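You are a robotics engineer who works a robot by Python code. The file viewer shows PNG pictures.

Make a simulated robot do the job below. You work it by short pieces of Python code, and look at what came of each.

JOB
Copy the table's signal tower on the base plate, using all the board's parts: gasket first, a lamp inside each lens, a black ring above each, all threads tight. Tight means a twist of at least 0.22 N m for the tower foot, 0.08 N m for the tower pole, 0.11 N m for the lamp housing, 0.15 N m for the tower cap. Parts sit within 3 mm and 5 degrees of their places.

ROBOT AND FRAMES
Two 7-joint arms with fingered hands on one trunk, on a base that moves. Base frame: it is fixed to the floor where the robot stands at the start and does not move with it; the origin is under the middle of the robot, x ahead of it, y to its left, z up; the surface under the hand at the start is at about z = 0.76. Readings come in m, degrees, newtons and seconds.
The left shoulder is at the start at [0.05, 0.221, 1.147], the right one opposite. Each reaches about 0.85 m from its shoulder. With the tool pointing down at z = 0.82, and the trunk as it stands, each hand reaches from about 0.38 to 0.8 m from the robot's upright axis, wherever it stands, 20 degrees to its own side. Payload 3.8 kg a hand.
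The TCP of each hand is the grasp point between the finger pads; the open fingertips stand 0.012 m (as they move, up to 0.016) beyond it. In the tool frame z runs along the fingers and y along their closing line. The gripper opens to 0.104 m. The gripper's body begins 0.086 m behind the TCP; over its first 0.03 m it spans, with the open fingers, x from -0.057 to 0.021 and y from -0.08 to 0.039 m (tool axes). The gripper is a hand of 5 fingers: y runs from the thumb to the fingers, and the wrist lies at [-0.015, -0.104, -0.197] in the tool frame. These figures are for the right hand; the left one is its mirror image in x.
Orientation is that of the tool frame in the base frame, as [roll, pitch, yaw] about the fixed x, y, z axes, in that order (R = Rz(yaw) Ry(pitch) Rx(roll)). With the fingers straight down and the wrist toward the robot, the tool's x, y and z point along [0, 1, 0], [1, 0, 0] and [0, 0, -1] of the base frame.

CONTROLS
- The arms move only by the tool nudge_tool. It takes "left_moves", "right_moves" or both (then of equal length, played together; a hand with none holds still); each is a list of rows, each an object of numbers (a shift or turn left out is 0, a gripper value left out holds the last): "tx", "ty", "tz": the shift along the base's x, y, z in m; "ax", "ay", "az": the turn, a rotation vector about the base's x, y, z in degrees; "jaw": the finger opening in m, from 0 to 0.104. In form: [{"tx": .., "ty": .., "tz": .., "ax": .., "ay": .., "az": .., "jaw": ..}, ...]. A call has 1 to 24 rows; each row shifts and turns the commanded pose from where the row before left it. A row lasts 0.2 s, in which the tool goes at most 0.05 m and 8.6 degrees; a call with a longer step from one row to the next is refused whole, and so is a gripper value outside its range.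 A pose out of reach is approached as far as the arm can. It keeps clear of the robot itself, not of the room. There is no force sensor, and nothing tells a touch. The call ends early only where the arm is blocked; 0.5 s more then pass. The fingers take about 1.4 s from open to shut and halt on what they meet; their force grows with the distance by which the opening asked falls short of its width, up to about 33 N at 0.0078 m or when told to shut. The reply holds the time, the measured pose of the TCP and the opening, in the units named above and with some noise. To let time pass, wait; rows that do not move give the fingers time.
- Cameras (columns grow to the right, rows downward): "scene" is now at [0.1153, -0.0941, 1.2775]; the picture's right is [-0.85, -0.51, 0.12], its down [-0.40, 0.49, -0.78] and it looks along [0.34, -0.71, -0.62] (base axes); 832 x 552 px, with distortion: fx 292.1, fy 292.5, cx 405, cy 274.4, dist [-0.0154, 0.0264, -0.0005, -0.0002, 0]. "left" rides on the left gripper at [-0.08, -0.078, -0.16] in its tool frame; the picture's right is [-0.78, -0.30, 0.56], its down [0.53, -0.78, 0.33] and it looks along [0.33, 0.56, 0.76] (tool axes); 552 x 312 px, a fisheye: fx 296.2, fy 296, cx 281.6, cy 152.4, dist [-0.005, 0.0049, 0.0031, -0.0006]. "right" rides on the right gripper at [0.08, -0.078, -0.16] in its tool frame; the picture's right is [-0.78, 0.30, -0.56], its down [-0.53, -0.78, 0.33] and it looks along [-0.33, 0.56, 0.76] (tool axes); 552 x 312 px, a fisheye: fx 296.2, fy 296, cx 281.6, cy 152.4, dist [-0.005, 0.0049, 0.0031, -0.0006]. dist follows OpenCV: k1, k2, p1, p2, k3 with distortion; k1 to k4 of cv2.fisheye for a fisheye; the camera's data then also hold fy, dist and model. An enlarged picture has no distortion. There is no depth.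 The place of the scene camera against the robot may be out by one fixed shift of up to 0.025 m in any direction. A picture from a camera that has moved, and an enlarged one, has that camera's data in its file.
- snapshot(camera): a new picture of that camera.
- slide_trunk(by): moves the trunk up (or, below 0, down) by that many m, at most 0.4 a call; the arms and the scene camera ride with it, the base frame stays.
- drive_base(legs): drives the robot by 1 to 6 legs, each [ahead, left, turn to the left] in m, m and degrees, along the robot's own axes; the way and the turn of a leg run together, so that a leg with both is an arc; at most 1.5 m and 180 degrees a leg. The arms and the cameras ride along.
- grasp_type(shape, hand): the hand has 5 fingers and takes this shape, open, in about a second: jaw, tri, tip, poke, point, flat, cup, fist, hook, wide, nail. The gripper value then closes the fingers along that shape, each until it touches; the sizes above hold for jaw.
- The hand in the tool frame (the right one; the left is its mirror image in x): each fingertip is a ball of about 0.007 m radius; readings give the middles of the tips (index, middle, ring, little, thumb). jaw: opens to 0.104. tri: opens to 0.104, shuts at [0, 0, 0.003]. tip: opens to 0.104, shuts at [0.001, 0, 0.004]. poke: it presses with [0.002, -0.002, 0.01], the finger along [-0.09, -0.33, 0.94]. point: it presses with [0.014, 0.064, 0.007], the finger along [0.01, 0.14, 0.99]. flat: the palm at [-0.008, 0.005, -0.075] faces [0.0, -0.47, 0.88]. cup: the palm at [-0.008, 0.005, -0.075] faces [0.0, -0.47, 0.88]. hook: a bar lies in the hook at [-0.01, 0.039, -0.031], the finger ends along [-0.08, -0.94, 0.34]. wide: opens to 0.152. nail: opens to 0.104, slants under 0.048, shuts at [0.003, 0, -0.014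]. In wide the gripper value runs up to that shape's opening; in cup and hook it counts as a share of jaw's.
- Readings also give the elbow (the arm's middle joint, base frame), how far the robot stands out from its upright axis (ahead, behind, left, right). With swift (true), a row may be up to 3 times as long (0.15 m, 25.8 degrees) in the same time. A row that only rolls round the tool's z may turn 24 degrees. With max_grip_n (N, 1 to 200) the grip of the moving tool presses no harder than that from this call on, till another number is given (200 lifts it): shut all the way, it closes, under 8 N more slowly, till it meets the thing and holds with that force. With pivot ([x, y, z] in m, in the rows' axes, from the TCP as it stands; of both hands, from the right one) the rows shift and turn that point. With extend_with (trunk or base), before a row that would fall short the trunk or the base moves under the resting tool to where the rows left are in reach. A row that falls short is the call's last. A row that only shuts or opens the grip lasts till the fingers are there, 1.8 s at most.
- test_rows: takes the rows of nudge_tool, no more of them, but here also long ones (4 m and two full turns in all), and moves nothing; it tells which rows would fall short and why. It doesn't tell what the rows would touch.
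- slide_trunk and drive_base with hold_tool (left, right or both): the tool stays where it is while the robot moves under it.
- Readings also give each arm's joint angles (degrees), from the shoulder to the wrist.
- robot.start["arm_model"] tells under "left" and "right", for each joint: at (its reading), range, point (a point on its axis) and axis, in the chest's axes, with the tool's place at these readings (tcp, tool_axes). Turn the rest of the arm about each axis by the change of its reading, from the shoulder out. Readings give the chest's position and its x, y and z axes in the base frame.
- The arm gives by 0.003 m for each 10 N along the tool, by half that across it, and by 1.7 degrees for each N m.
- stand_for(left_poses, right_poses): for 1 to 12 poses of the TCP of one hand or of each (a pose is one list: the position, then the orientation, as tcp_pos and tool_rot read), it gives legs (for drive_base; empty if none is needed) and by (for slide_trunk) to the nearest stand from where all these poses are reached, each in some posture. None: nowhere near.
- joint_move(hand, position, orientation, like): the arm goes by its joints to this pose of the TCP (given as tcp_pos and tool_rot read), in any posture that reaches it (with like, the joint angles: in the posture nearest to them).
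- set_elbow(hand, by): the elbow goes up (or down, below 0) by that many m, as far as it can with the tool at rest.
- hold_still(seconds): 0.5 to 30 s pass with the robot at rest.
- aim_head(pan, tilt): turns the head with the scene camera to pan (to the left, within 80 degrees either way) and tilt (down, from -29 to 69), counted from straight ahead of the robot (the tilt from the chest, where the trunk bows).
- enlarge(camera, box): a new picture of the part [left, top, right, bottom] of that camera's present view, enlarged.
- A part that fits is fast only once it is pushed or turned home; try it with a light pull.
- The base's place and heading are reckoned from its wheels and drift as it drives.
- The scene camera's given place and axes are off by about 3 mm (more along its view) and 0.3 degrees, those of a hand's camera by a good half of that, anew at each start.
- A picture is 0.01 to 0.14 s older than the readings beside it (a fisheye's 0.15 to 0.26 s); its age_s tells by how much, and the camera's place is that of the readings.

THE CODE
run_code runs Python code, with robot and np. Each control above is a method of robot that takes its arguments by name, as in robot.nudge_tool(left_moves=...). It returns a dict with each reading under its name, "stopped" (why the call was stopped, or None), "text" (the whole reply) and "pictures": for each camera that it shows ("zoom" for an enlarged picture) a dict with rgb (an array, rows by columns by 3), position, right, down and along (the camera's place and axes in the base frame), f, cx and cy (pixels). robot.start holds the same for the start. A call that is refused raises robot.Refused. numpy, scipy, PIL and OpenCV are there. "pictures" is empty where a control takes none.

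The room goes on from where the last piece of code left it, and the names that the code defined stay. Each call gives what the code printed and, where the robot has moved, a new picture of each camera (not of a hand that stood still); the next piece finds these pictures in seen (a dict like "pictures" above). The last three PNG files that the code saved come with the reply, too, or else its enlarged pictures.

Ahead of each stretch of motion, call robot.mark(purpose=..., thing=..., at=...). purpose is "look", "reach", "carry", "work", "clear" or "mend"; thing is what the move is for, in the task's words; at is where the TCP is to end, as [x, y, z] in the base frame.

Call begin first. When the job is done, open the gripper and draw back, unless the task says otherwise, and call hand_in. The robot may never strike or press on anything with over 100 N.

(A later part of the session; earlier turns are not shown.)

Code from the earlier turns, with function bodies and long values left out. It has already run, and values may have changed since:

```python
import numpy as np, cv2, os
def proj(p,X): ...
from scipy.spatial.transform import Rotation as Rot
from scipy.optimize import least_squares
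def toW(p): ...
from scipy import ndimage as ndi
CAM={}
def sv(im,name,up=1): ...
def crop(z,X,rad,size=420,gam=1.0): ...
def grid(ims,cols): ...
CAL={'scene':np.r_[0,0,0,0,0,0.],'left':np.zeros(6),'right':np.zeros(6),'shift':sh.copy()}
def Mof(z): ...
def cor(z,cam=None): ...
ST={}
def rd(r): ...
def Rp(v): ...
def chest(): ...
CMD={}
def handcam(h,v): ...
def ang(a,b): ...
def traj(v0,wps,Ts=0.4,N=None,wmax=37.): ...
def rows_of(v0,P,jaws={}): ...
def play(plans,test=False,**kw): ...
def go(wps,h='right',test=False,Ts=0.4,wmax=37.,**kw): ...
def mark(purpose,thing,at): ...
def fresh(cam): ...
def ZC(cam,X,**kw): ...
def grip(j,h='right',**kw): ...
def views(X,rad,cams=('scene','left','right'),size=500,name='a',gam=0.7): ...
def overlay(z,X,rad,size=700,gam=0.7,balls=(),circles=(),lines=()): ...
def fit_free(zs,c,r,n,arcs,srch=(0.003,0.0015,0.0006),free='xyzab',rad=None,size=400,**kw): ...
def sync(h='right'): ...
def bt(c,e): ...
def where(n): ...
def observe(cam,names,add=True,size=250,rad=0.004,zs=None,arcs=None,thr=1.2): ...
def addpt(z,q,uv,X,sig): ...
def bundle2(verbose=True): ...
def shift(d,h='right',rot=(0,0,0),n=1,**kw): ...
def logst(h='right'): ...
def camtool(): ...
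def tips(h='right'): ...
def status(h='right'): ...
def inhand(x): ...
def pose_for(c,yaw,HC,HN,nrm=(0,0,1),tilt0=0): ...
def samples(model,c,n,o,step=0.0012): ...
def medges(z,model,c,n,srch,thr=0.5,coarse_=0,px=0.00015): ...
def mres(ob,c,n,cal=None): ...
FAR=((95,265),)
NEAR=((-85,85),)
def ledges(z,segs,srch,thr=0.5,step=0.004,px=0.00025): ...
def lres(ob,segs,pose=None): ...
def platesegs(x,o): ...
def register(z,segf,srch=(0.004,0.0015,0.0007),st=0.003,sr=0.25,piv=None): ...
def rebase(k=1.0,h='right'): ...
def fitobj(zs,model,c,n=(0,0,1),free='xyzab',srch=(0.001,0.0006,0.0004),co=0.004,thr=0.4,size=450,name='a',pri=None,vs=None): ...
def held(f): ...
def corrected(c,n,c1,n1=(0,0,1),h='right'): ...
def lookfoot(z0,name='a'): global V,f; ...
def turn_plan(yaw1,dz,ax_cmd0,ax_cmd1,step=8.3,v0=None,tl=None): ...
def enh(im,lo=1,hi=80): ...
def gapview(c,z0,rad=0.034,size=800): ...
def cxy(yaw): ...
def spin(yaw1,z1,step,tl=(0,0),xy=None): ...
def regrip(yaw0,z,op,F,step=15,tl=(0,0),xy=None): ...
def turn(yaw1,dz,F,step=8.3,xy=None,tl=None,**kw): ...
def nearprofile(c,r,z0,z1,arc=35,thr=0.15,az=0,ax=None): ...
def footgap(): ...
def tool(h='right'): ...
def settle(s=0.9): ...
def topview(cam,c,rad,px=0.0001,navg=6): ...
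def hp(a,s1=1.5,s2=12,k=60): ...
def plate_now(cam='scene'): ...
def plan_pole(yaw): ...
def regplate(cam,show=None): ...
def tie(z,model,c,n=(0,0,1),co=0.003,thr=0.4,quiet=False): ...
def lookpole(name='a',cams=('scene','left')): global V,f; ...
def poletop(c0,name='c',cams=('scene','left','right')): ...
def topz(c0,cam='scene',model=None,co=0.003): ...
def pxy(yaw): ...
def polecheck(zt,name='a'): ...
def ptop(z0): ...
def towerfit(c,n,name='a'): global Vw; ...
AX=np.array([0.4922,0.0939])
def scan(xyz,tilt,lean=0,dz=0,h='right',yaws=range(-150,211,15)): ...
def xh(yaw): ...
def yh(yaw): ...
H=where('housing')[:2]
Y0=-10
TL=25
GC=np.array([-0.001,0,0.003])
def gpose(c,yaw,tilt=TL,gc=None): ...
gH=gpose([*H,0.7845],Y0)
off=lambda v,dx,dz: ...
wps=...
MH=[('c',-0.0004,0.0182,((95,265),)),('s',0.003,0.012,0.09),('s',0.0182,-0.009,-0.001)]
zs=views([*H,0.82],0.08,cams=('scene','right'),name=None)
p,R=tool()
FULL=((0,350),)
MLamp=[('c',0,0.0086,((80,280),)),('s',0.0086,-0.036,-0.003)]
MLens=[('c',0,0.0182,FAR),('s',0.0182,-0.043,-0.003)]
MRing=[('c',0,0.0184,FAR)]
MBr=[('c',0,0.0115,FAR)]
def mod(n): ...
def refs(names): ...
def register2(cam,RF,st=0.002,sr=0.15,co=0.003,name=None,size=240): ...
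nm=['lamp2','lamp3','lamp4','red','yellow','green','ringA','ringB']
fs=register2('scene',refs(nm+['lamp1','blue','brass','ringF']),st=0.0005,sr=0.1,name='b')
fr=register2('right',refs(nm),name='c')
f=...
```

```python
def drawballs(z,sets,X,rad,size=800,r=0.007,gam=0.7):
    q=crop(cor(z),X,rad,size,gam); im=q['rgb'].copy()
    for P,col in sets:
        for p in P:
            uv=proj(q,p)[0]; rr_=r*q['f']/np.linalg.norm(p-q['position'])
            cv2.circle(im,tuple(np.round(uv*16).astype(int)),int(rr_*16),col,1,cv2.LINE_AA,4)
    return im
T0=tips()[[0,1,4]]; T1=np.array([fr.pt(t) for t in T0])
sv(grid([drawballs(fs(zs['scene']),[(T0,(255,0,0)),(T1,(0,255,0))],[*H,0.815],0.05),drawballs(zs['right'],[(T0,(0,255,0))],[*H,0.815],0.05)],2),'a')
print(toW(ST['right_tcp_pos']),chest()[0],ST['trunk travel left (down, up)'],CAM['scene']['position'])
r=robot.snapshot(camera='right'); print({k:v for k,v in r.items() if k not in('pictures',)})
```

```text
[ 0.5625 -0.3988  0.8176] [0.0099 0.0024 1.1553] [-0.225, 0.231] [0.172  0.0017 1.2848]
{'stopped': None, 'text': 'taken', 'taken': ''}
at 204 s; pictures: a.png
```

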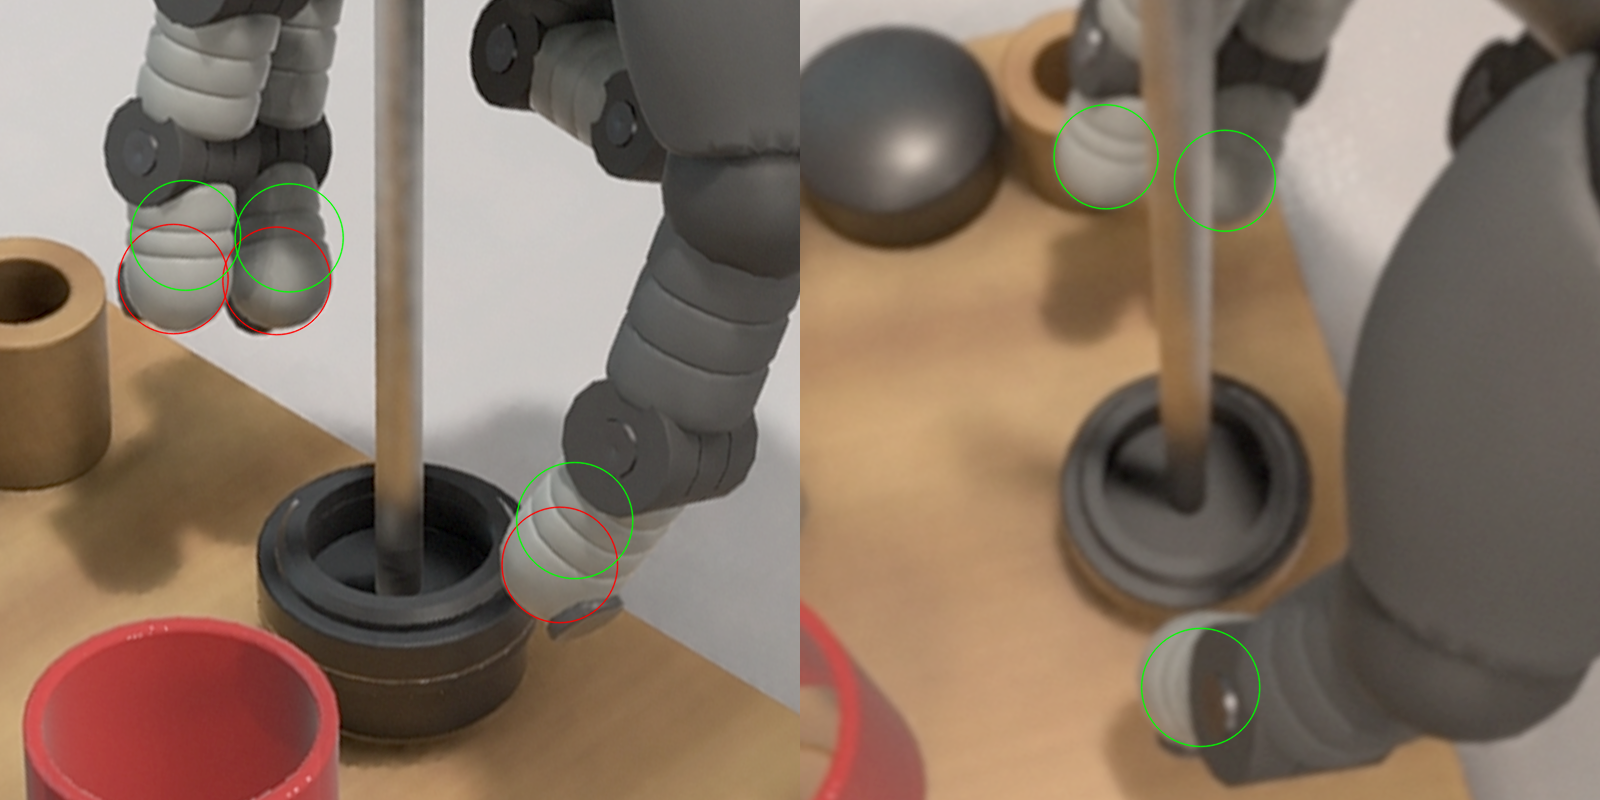

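```python
def err(h='right'): return tool(h)[0]-CMD[h][:3]
def go(wps,h='right',test=False,Ts=0.4,wmax=37.,hold=1,**kw):
    P,J=traj(CMD[h],wps,Ts=Ts,wmax=wmax)
    if hold: P=np.vstack([P]+[P[-1]]*hold)
    return play({h:(P,J)},test=test,**kw)
g=gH.copy(); g[:3]-=err()
go([(g,0.3,0.048)])
print(tips()[[0,1,4]], 'want',gH)
z=ZC('scene',[*H,0.79]); zr=ZC('right',[*H,0.79]); T0=tips()[[0,1,4]]
sv(grid([drawballs(z,[(T0,(255,0,0))],[*H,0.79],0.045),drawballs(zr,[(T0,(0,255,0))],[*H,0.79],0.045)],2),'a')
```

```text
right t 205.3 pos [ 0.5624 -0.4009  0.7885] par [-9.97 24.88 -0.05] err mm [ 1.2  2.  -2.2] deg [-0.12 -0.03  0.01] gap 0.0483 q [  83   75 -102   83  110  -21   11] stopped: None
[[ 0.5942 -0.3972  0.7887]
 [ 0.5923 -0.4127  0.7808]
 [ 0.5307 -0.394   0.7858]] want [  0.5616  -0.3998   0.7876 -10.      25.       0.    ]
at 205 s; pictures: scene, right, a.png
```

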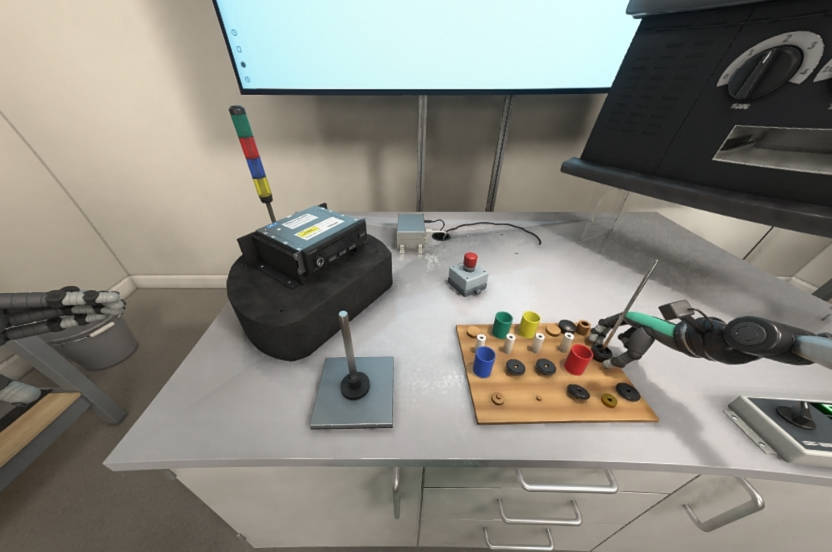

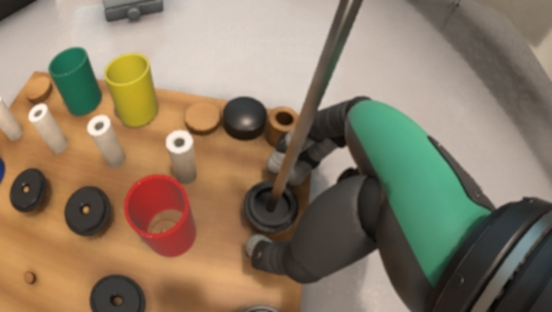

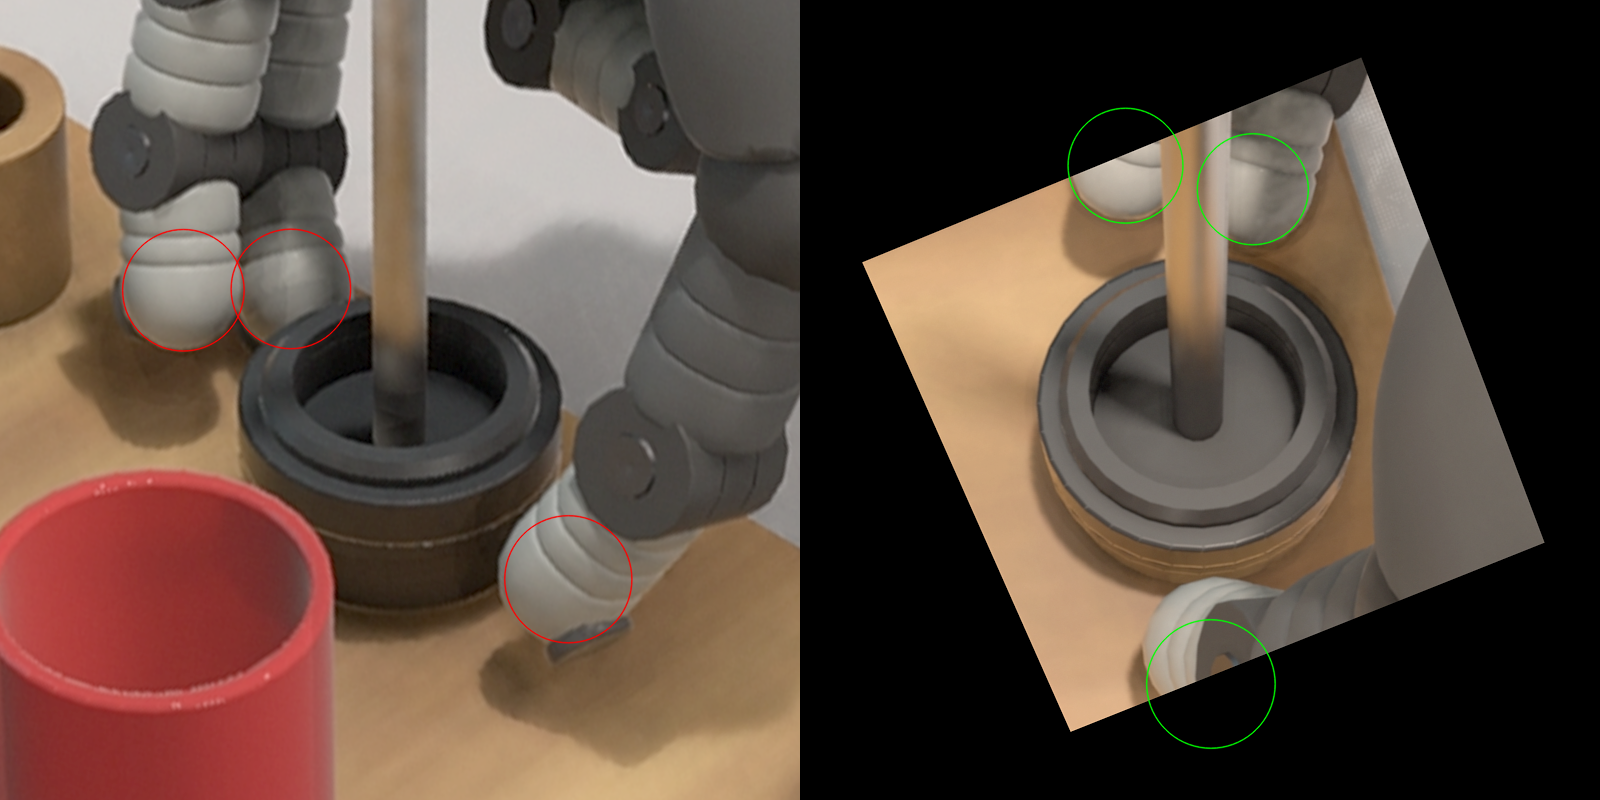

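```python
def close(d=(0,0,0),F=7,h='right',j=0.0):
    v=CMD[h][:6]; v1=v+np.r_[d,0,0,0]; rows=rows_of(v,[v1]) if np.any(d) else []
    r=rd(robot.nudge_tool(**{h+'_moves':rows+[{'jaw':j}]},max_grip_n=F)); CMD[h][:6]=v1; status(h); print(np.array(ST[h+'_fingertips'])[[0,1,4]],tips(h)[[0,1,4],2])
close((-0.0005,0.001,-0.0012),7)
zs=views([*H,0.82],0.08,cams=('scene','right'),name=None)
f=fitobj(zs,MH,[*H,0.7899],free='xyzab',co=0.002,size=700,vs=dict(scene=0.0003,right=0.0006)); held(f)
```

```text
right t 206.8 pos [ 0.5621 -0.4008  0.7864] par [-9.87 24.79 -0.07] err mm [ 1.3  1.1 -3.1] deg [-0.22 -0.03  0.1 ] gap 0.0302 q [  83   75 -102   83  109  -21   11] stopped: None
[[ 0.009   0.0212  0.0038]
 [-0.0083  0.021   0.004 ]
 [-0.0005 -0.0246  0.0037]] [0.7868 0.7793 0.7828]
fit [ 0.562  -0.4002  0.7895] lean deg [-0.01  0.08] scene n123 r0.06 d[-0.1 -0.  -0. ] | right n95 r0.08 d[0.3 0.1 0.1]
in hand [ 1.99  0.18 -2.55] [ 0.4204  0.0006 -0.9073]
at 207 s; pictures: scene, right, a.png
```

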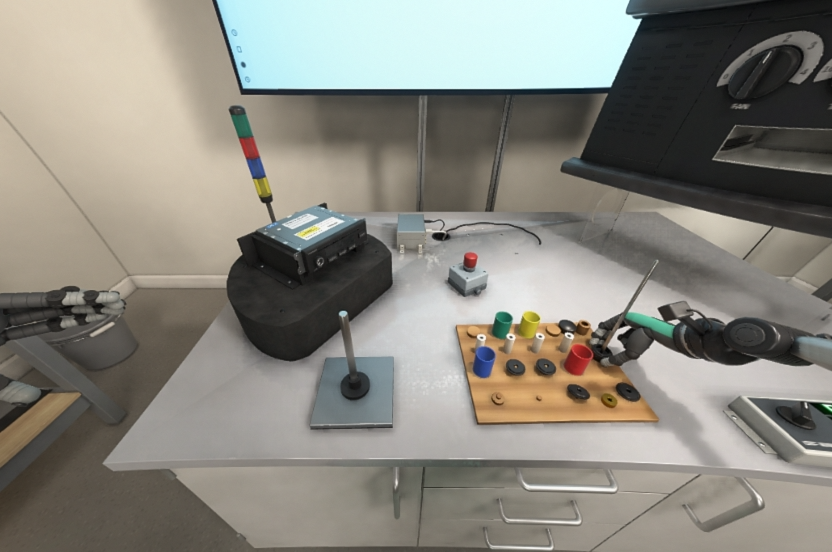

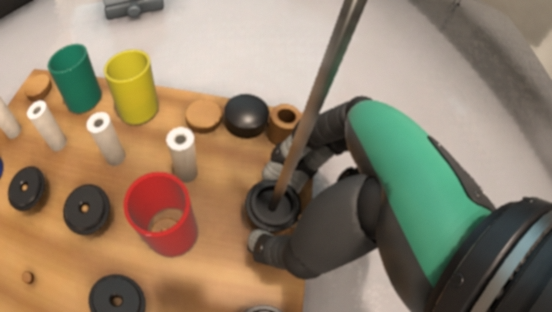

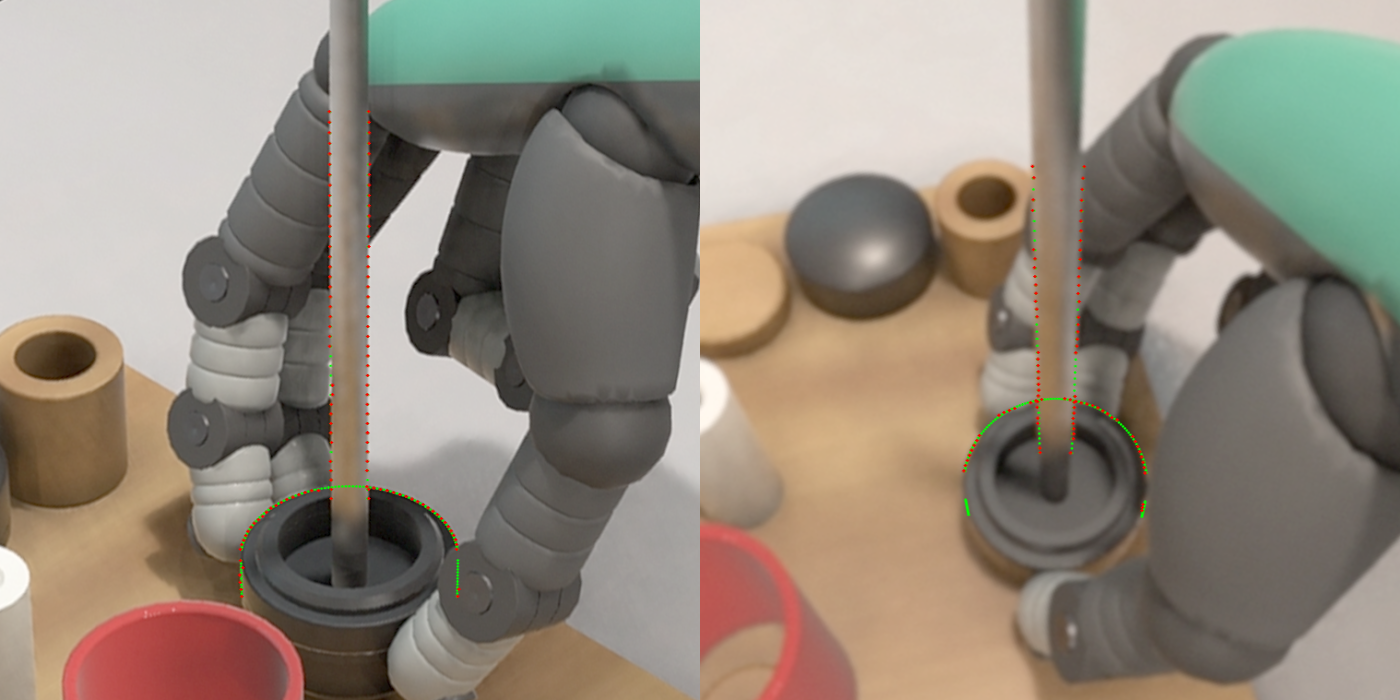

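```python
HC,HN=held(f)
mark('carry','lamp housing',[*AX,0.975])
v=CMD['right'][:6].copy()
go([(v+[0,0,0.012,0,0,0],0.15,None),(v+[0,0,0.07,0,0,0],0.5,None)],hold=2)
p,R=tool(); c=p+R@HC
zs=views(c+[0,0,0.03],0.08,cams=('scene','right'),name=None)
f=fitobj(zs,MH,c,R@HN,free='xyzab',co=0.002,size=700,vs=dict(scene=0.0003,right=0.002)); HC,HN=held(f); print(ST['right_fingertips'])
```

```text
in hand [ 1.99  0.18 -2.55] [ 0.4204  0.0006 -0.9073]
right t 208.7 pos [ 0.5613 -0.4001  0.8553] par [-10.03  24.94   0.  ] err mm [ 0.5  1.8 -4.2] deg [-0.06  0.01 -0.03] gap 0.0274 q [ 89  80 -99  89 101 -30  20] stopped: None
fit [ 0.5651 -0.4023  0.8582] lean deg [ 0.49 -0.49] scene n60 r0.12 d[ 0.  -0.1  0.1] | right n50 r0.09 d[-0.4  2.6 -3.1]
in hand [0.84 3.23 0.71] [ 0.4154  0.0099 -0.9096]
[[0.0089, 0.0212, 0.0049], [-0.0087, 0.0202, 0.0035], [-0.0245, -0.0051, -0.0647], [-0.0374, -0.0053, -0.0708], [0.0005, -0.0235, 0.0032]]
at 209 s; pictures: scene, right, a.png
```

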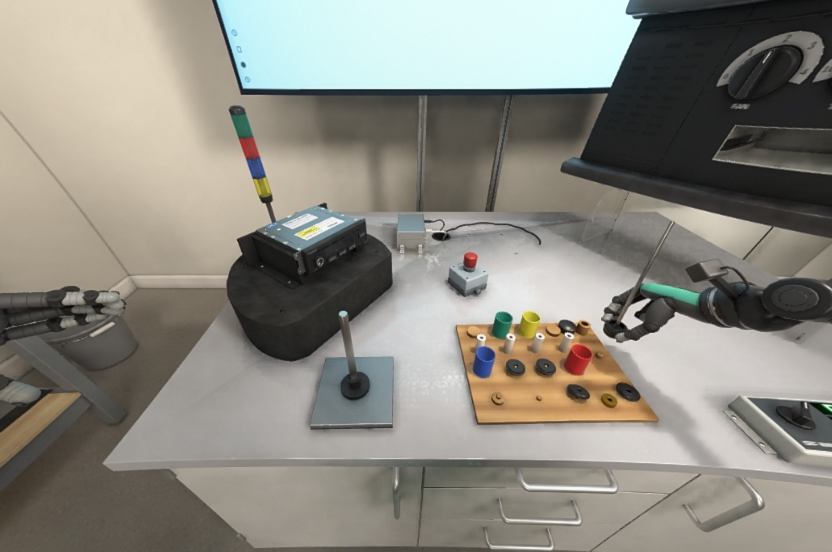

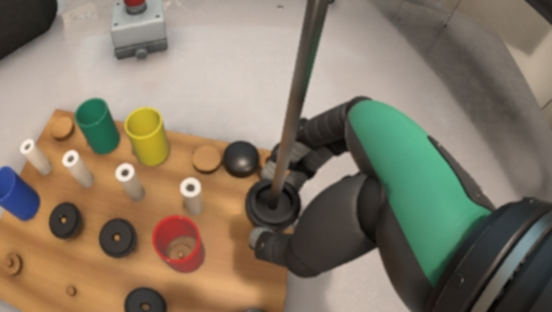

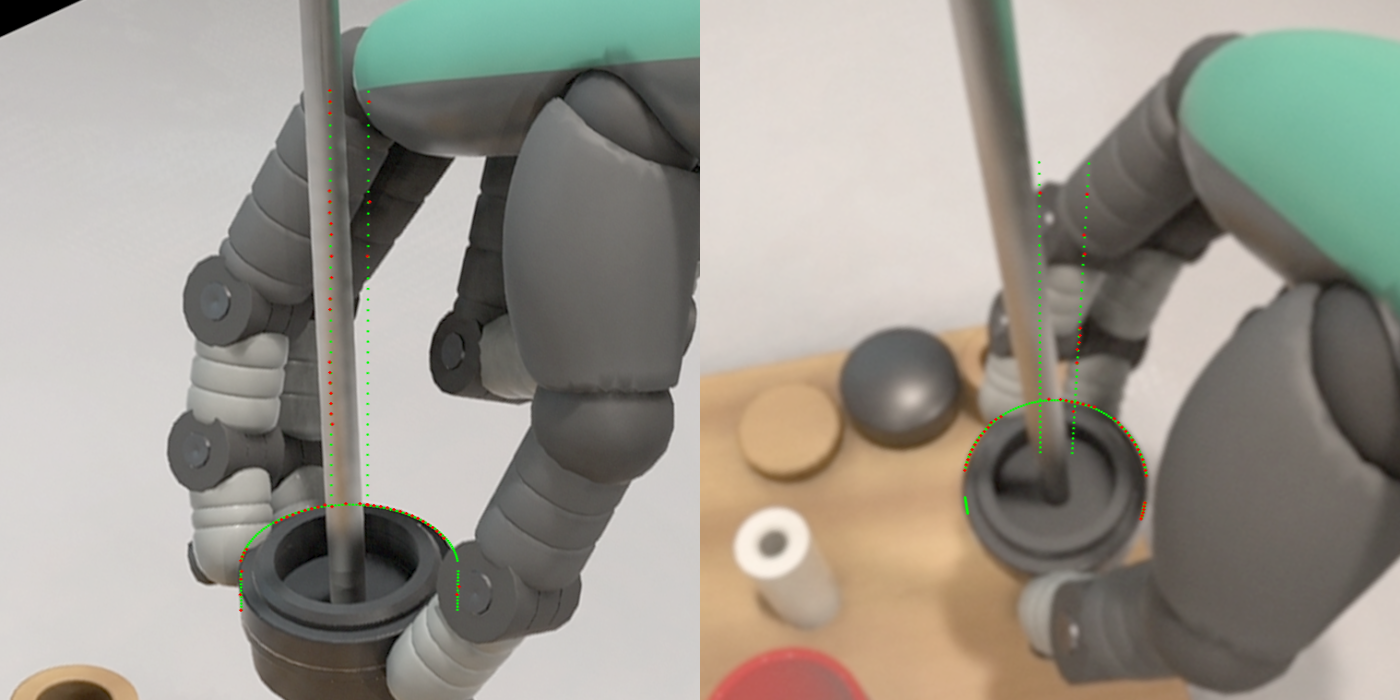

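```python
def rodfit(c,cams=('scene','right'),span=8,name='a',model=None,vs=None,n0=(0,0,1),zs=None,size=650):
    """coarse search of the rod's direction, then the edge fit"""
    model=model or MH; zs=zs or views(np.array(c)+[0,0,0.035],0.085,cams=cams,name=None); c=np.array(c); n0=np.array(n0)/n0[2]
    gs=[]
    for z in zs.values():
        q=crop(cor(z),c+[0,0,0.05],0.07,560); im=ndi.gaussian_filter(np.sqrt(q['rgb'].astype(np.float32)+4),(1.5,1.5,0)); gs.append((q,np.linalg.norm(np.gradient(im,axis=1),axis=2)))
    best=(-1,)
    for a in np.tan(np.radians(np.arange(-span,span+.1,0.5))):
        for b in np.tan(np.radians(np.arange(-span,span+.1,0.5))):
            n=n0+[a,b,0]; s=0
            for q,g in gs:
                uv=proj(q,samples([('s',0.003,0.02,0.1)],c,n,q['position'],0.003)[0]); G=np.sqrt(ndi.map_coordinates(g,uv.T[::-1],order=1)).reshape(2,-1); s+=np.sqrt(G.mean(1)).sum()
            if s>best[0]: best=(s,n)
    return fitobj(zs,model,c,best[1],free='xyzab',co=0.0015,size=size,vs=vs or dict(scene=0.0003,right=0.0007,left=0.001),name=name)
c=p+R@np.array([0.002,0.0002,-0.0025])
f=rodfit(c); HC,HN=held(f); print(np.degrees(np.arctan2(HN[0],-HN[2])),np.degrees(np.arcsin(HN[1])))
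print(ST['text'])
```

```text
fit [ 0.562  -0.3987  0.8604] lean deg [-0.78  3.88] scene n114 r0.05 d[0.1 0.1 0. ] | right n88 r0.07 d[-0.5 -0.4 -0.2]
in hand [ 3.03 -0.01 -3.97] [ 0.479  -0.0252 -0.8775]
28.62721293712467 -1.442690439923064
time: 208.7
left_tcp_pos: [0.2291, -0.3423, 1.0019]
left_tool_rot: [151.3, 64.1, 77.9]
left_finger_gap: 0.104
left_shape: jaw
left_fingertips: [[-0.0059, 0.0579, 0.004], [0.0112, 0.0588, 0.004], [0.0272, 0.0604, 0.0004], [0.0431, 0.0568, -0.0188], [0.0002, -0.0598, 0.0021]]
left_joint angles: [117.7, 113.4, -119.4, 104.6, 163.5, -51.7, -27.1]
left_elbow: [-0.2267, -0.3205, 1.1023]
right_tcp_pos: [0.5462, -1.0717, 0.8555]
right_tool_rot: [179.9, -24.9, 92.5]
right_finger_gap: 0.0274
right_shape: tri
right_fingertips: [[0.0089, 0.0212, 0.0049], [-0.0087, 0.0202, 0.0035], [-0.0245, -0.0051, -0.0647], [-0.0374, -0.0053, -0.0708], [0.0005, -0.0235, 0.0032]]
right_joint angles: [89.3, 79.7, -98.6, 89.3, 101.4, -30.0, 19.7]
right_elbow: [0.1429, -1.2623, 1.1279]
right joints allow a turn about the tool's z of: [140.0, 0.0]
trunk travel left (down, up): [-0.225, 0.231]
robot x, y, heading: [-0.0877, -0.8011, 12.3]
stands out: [0.618, 0.375, 0.616, 0.559]
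chest position: [-0.0775, -0.7972, 1.1507]
chest axes: [[0.9669, 0.2108, -0.1435], [-0.213, 0.977, 0.0001], [0.1402, 0.0305, 0.9897]]
head pan, tilt: [-0.1, 28.0]
at 209 s; pictures: a.png
```

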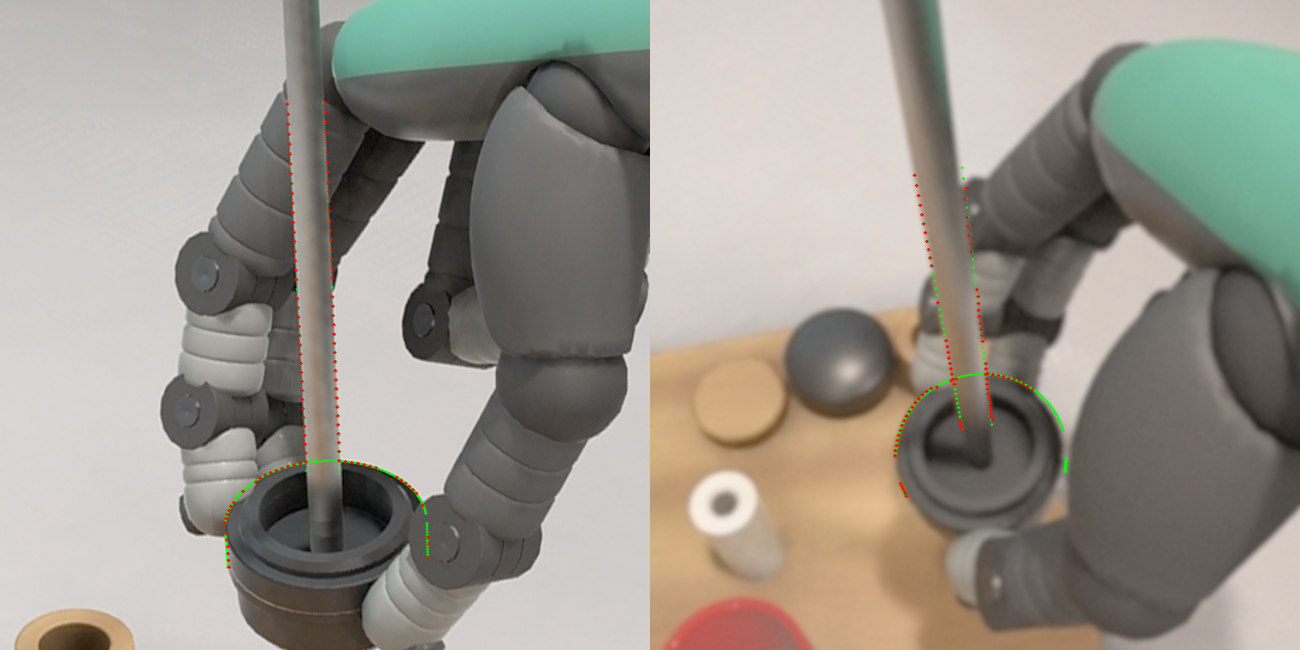

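```python
YS=88
tg=pose_for([*AX,0.997],YS,HC,HN,tilt0=28); print(tg)
v=CMD['right'][:6].copy()
wps=[([0.55,-0.33,0.93,5,tg[4],tg[5]],0.6,None),([0.505,-0.03,1.02,70,tg[4],tg[5]],0.7,None),(tg+[0,0,0.015,0,0,0],0.5,None),(tg+[0,0,0.003,0,0,0],0.2,None)]
go(wps,test=True,Ts=0.6)
w2=wps+[(pose_for([*AX,0.972],y,HC,HN,tilt0=28),1,None) for y in range(YS,-80,-20)]
go(w2,test=True)
```

```text
[ 0.493   0.0938  0.9921 88.     28.6173  1.6435]
27 rows: every row is in reach
right fingertips at the last pose, as now bent (base frame): [[0.361, -0.583, 0.992], [0.377, -0.581, 0.984], [0.428, -0.596, 1.037], [0.441, -0.593, 1.037], [0.378, -0.626, 0.99]]
48 rows: every row is in reach
right fingertips at the last pose, as now bent (base frame): [[0.392, -0.615, 0.964], [0.378, -0.623, 0.956], [0.326, -0.626, 1.009], [0.314, -0.633, 1.009], [0.362, -0.581, 0.962]]
at 209 s; pictures: scene
```

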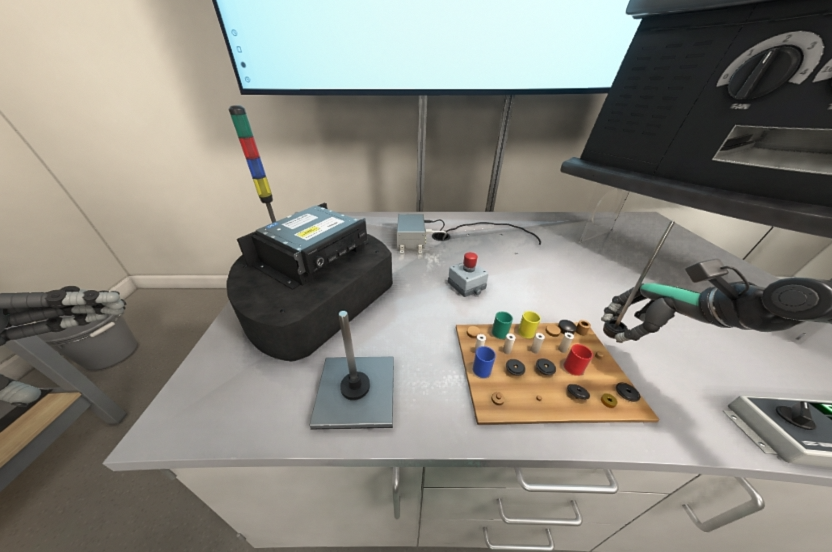

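```python
go(wps,Ts=0.6,hold=2)
p,R=tool(); c=p+R@HC
f=rodfit(c,cams=('scene','left','right')); HC,HN=held(f); print(np.degrees(np.arctan2(HN[0],-HN[2])),np.degrees(np.arcsin(HN[1])),ST['right_fingertips'])
Vw=views([*AX,0.975],0.04,size=650,name='b')
```

```text
right t 215.0 pos [0.4941 0.0973 0.9935] par [87.93 28.59  1.6 ] err mm [ 1.2  3.5 -1.6] deg [ 0.04 -0.02 -0.09] gap 0.0275 q [ 98   4 -85  49 130 -84 -36] stopped: None
fit [0.4928 0.0957 0.9978] lean deg [-0.74 -0.32] scene n114 r0.08 d[-0.1 -0.3 -0.2] | left n88 r0.10 d[0.6 0.1 0.9] | right n81 r0.08 d[0.2 1.4 0.6]
in hand [ 3.27 -0.38 -3.82] [ 0.4896 -0.0304 -0.8714]
29.331439721418416 -1.7421468445552335 [[0.0089, 0.0212, 0.0049], [-0.0087, 0.0202, 0.0035], [-0.0245, -0.0051, -0.0647], [-0.0374, -0.0053, -0.0708], [0.0002, -0.0229, 0.0028]]
at 215 s; pictures: scene, right, a.png, b.png
```

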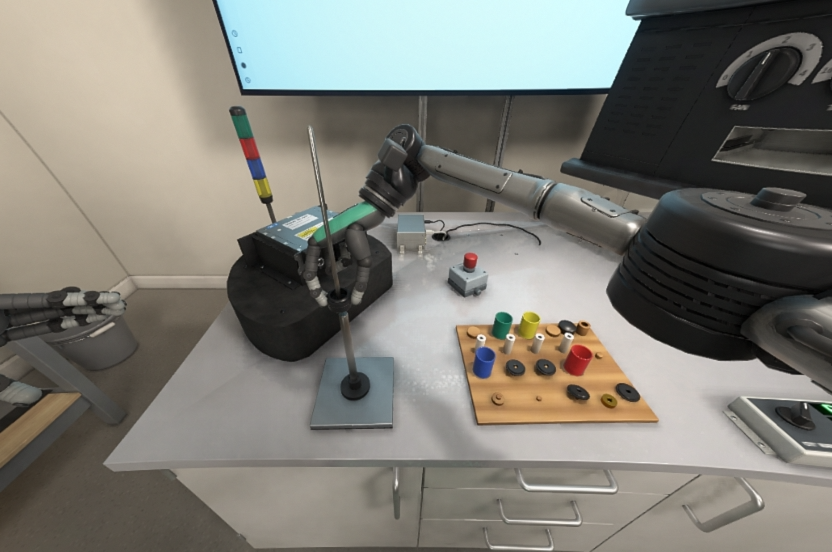

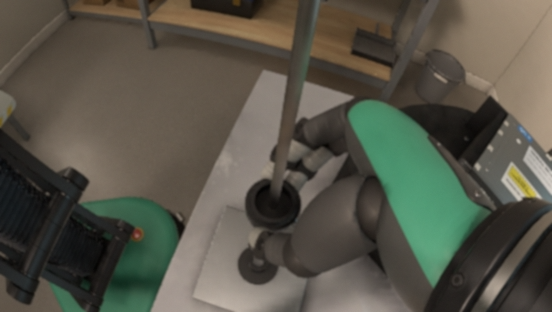

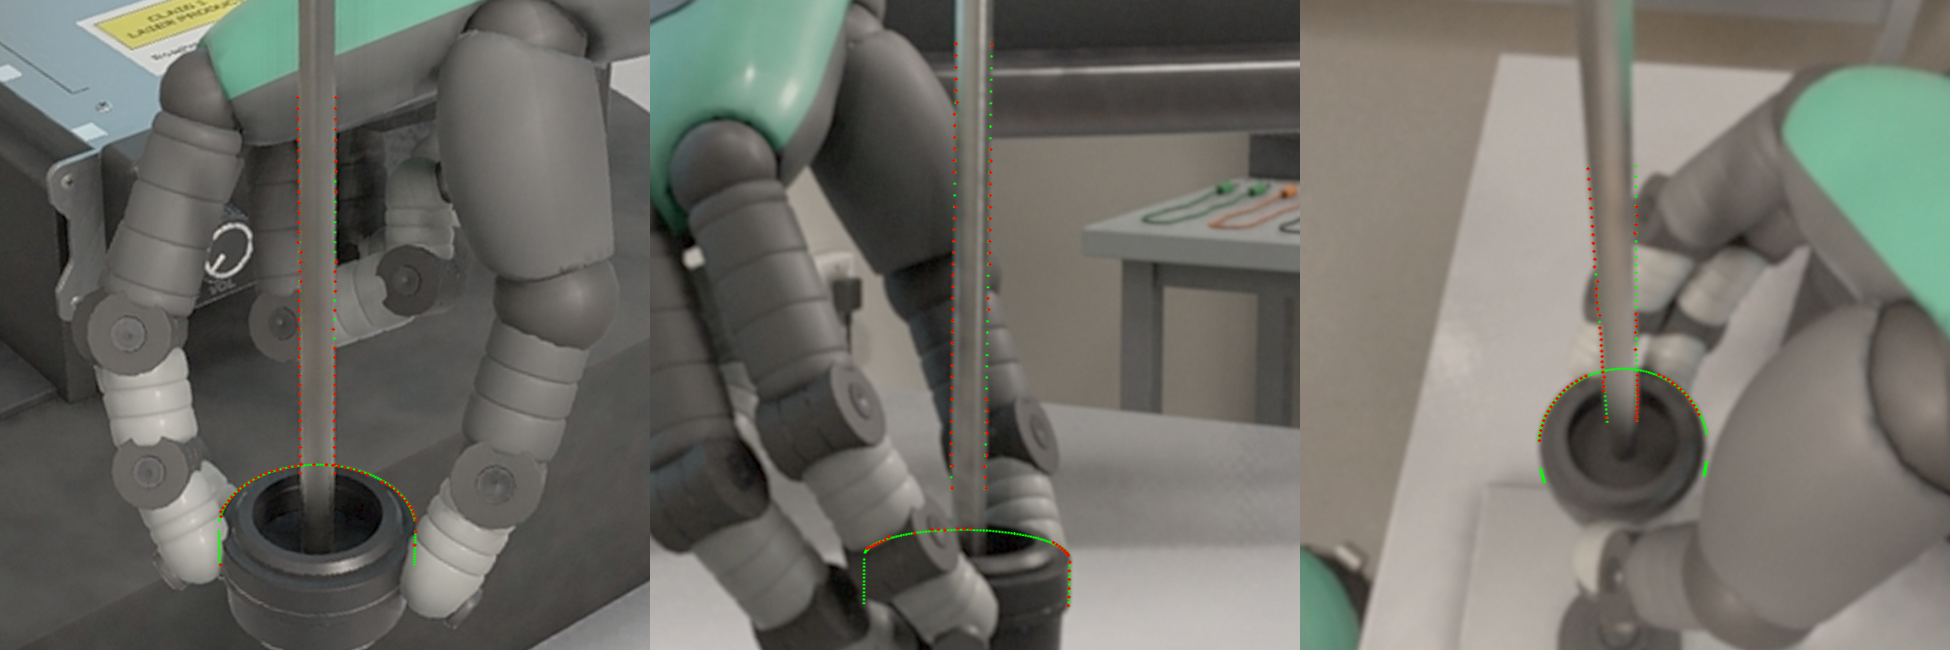

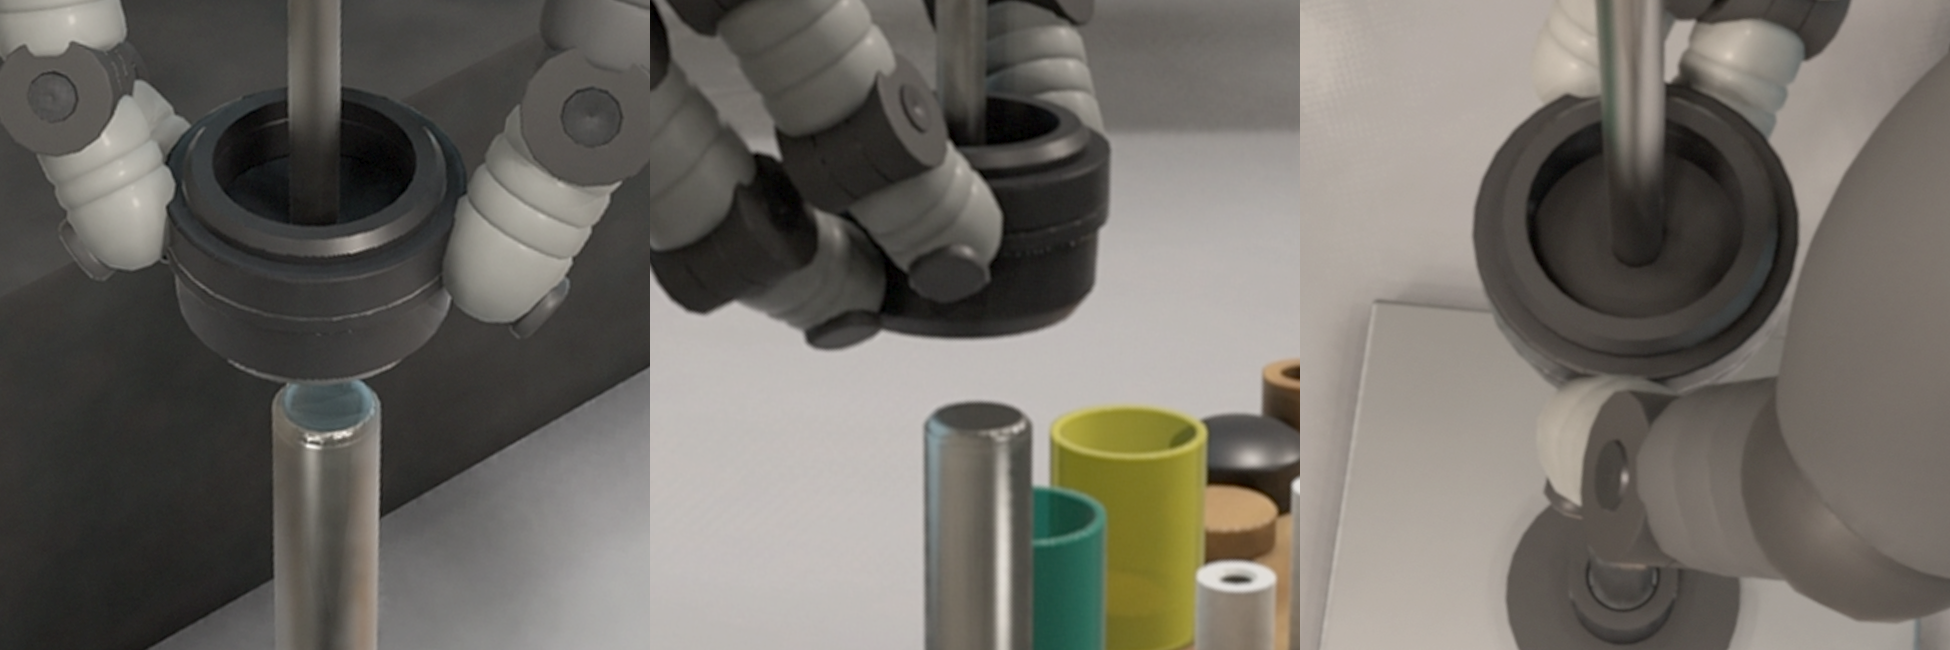

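```python
ZP=0.9624
MPole=[('s',0.0067,-0.05,-0.004),('c',0,0.0055,((110,250),))]
MPole2=[('s',0.0067,-0.075,-0.022)]
MH2=[('c',-0.0004,0.0182,((95,150),(210,265))),('s',0.003,0.012,0.10),('c',0.0036,0.012,((100,160),(200,260)))]
MRod=[('s',0.003,0.012,0.10)]
def sidefit(c,n,ref=None,refc=None,model=None,name='a',rad=0.095,dz=0.02,free='xyzab'):
    zs=views(np.array(c)+[0,0,dz],rad,cams=('scene','left'),name=None)
    zt=[tie(z,ref or MPole,refc if refc is not None else [*AX,ZP],co=0.003)(z) for z in zs.values()]
    return fitobj(zt,model or MH2,c,n,free=free,co=0.002,size=750,vs=dict(scene=0.0001,left=0.0001),name=name)
f=sidefit(f['c'],f['n'])
print('offset at hole mm',((f['c']-0.017*f['n'])[:2]-AX)*1e3)
q=crop(cor(Vw['left']),[*AX,0.985],0.03,900,0.6); im=q['rgb'].copy()
c=f['c']+[0.0006,0.0001,0.0009]
for m in [('c',0,0.0182,NEAR),('c',-0.0095,0.0182,NEAR),('c',-0.0195,0.0155,NEAR),('c',0.0036,0.012,FULL)]:
    for p_ in proj(q,samples([m],c,f['n'],q['position'],0.001)[0]): cv2.circle(im,tuple(np.round(p_).astype(int)),1,(0,255,0),-1)
sv(im,'b')
```

```text
tie scene [0.32 0.28] n 59 res 0.06
tie left [0.31 0.45] n 68 res 0.06
fit [0.4934 0.096  0.9968] lean deg [-0.43 -0.24] scene n97 r0.10 d[-0. -0. -0.] | left n66 r0.14 d[0. 0. 0.]
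offset at hole mm [1.3446 2.1389]
at 215 s; pictures: a.png, b.png
```

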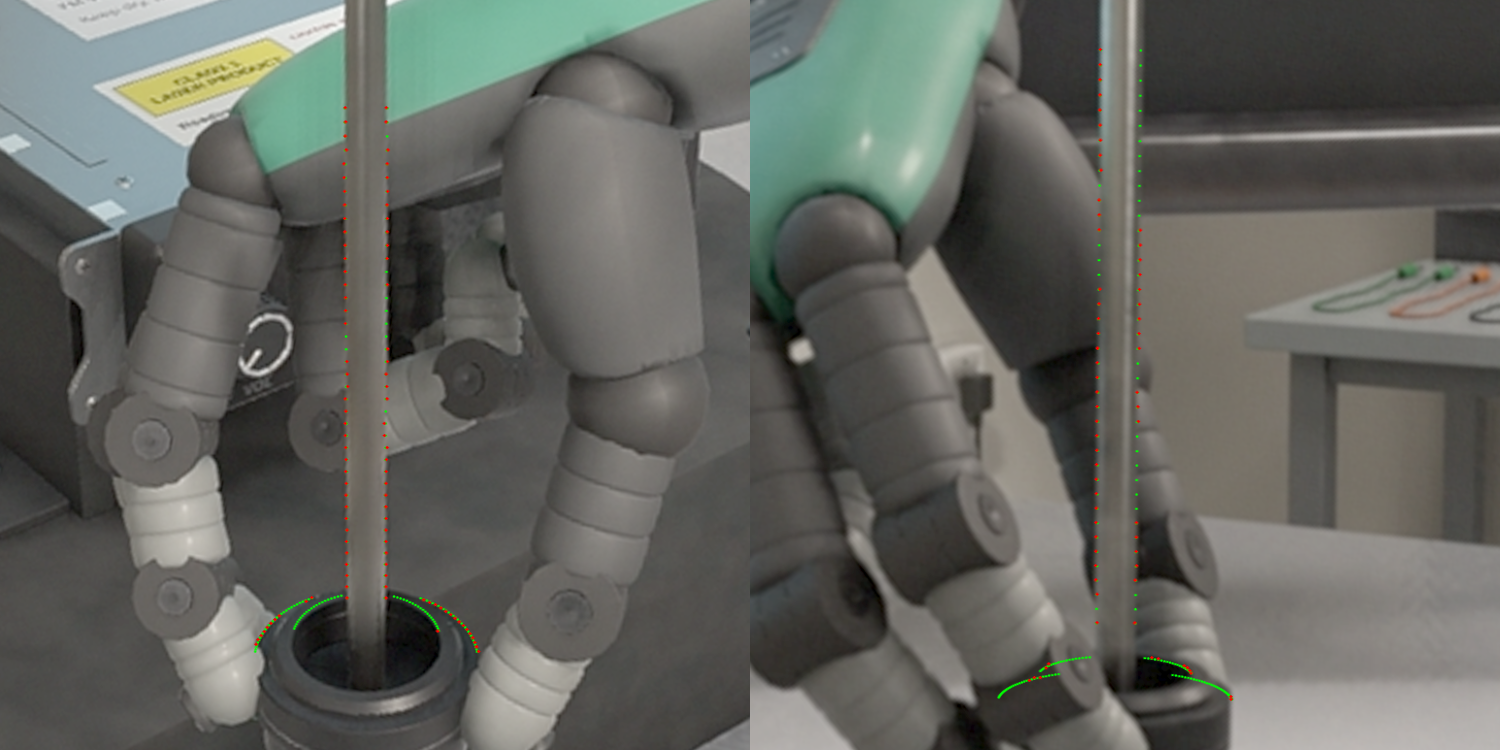

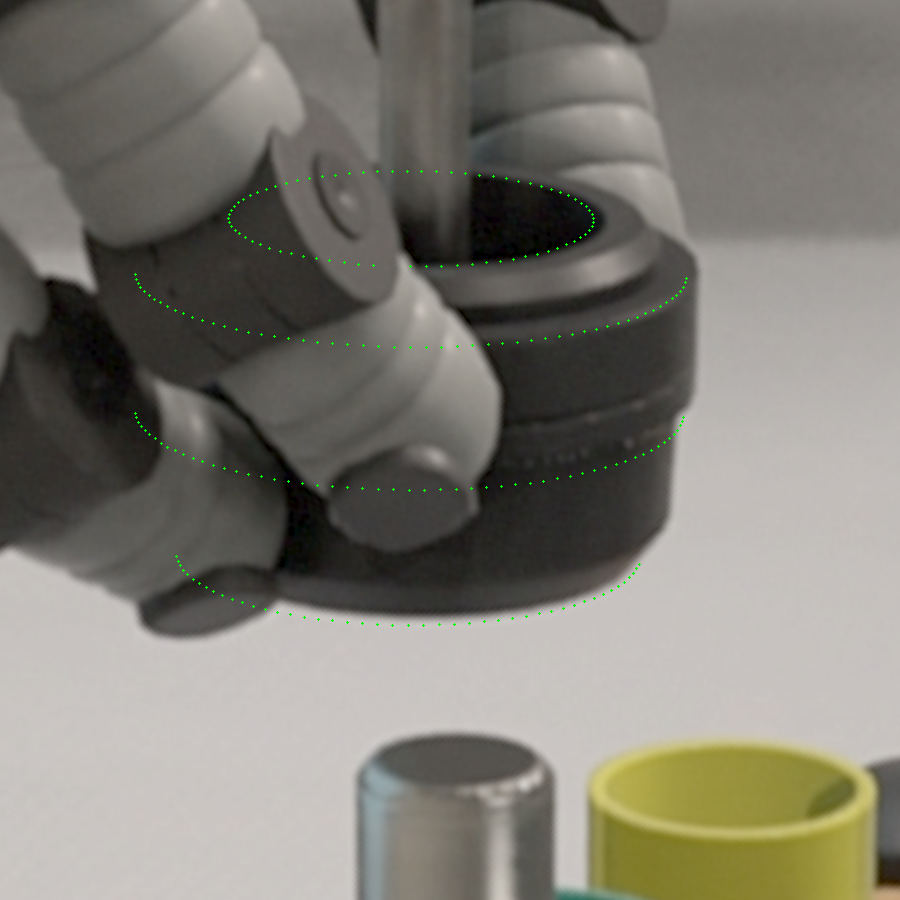

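```python
t=corrected(f['c'],f['n'],[*AX,0.9835]); print(t-CMD['right'][:6])
go([(t+[0,0,0.005,0,0,0],0.12,None),(t,0.06,None)],hold=2)
f=sidefit([*AX,0.9835],(0,0,1)); print('offset at hole mm',((f['c']-0.017*f['n'])[:2]-AX)*1e3)
Vw=views([*AX,0.972],0.035,size=650,name='b',cams=('scene','left'))
```

```text
[-0.0012 -0.0021 -0.0134 -0.1378  0.4171  0.2857]
right t 216.7 pos [0.4936 0.0943 0.9794] par [87.98 29.11  1.58] err mm [ 1.9  2.7 -2.3] deg [ 0.31  0.06 -0.06] gap 0.0272 q [ 96   5 -85  49 129 -83 -36] stopped: None
tie scene [ 0.16 -1.47] n 64 res 0.11
tie left [ 0.33 -1.5 ] n 65 res 0.08
fit [0.4917 0.0937 0.9847] lean deg [-0.9   0.13] scene n96 r0.10 d[0. 0. 0.] | left n64 r0.11 d[-0. -0. -0.]
offset at hole mm [-0.2476 -0.2145]
at 217 s; pictures: scene, right, a.png, b.png
```

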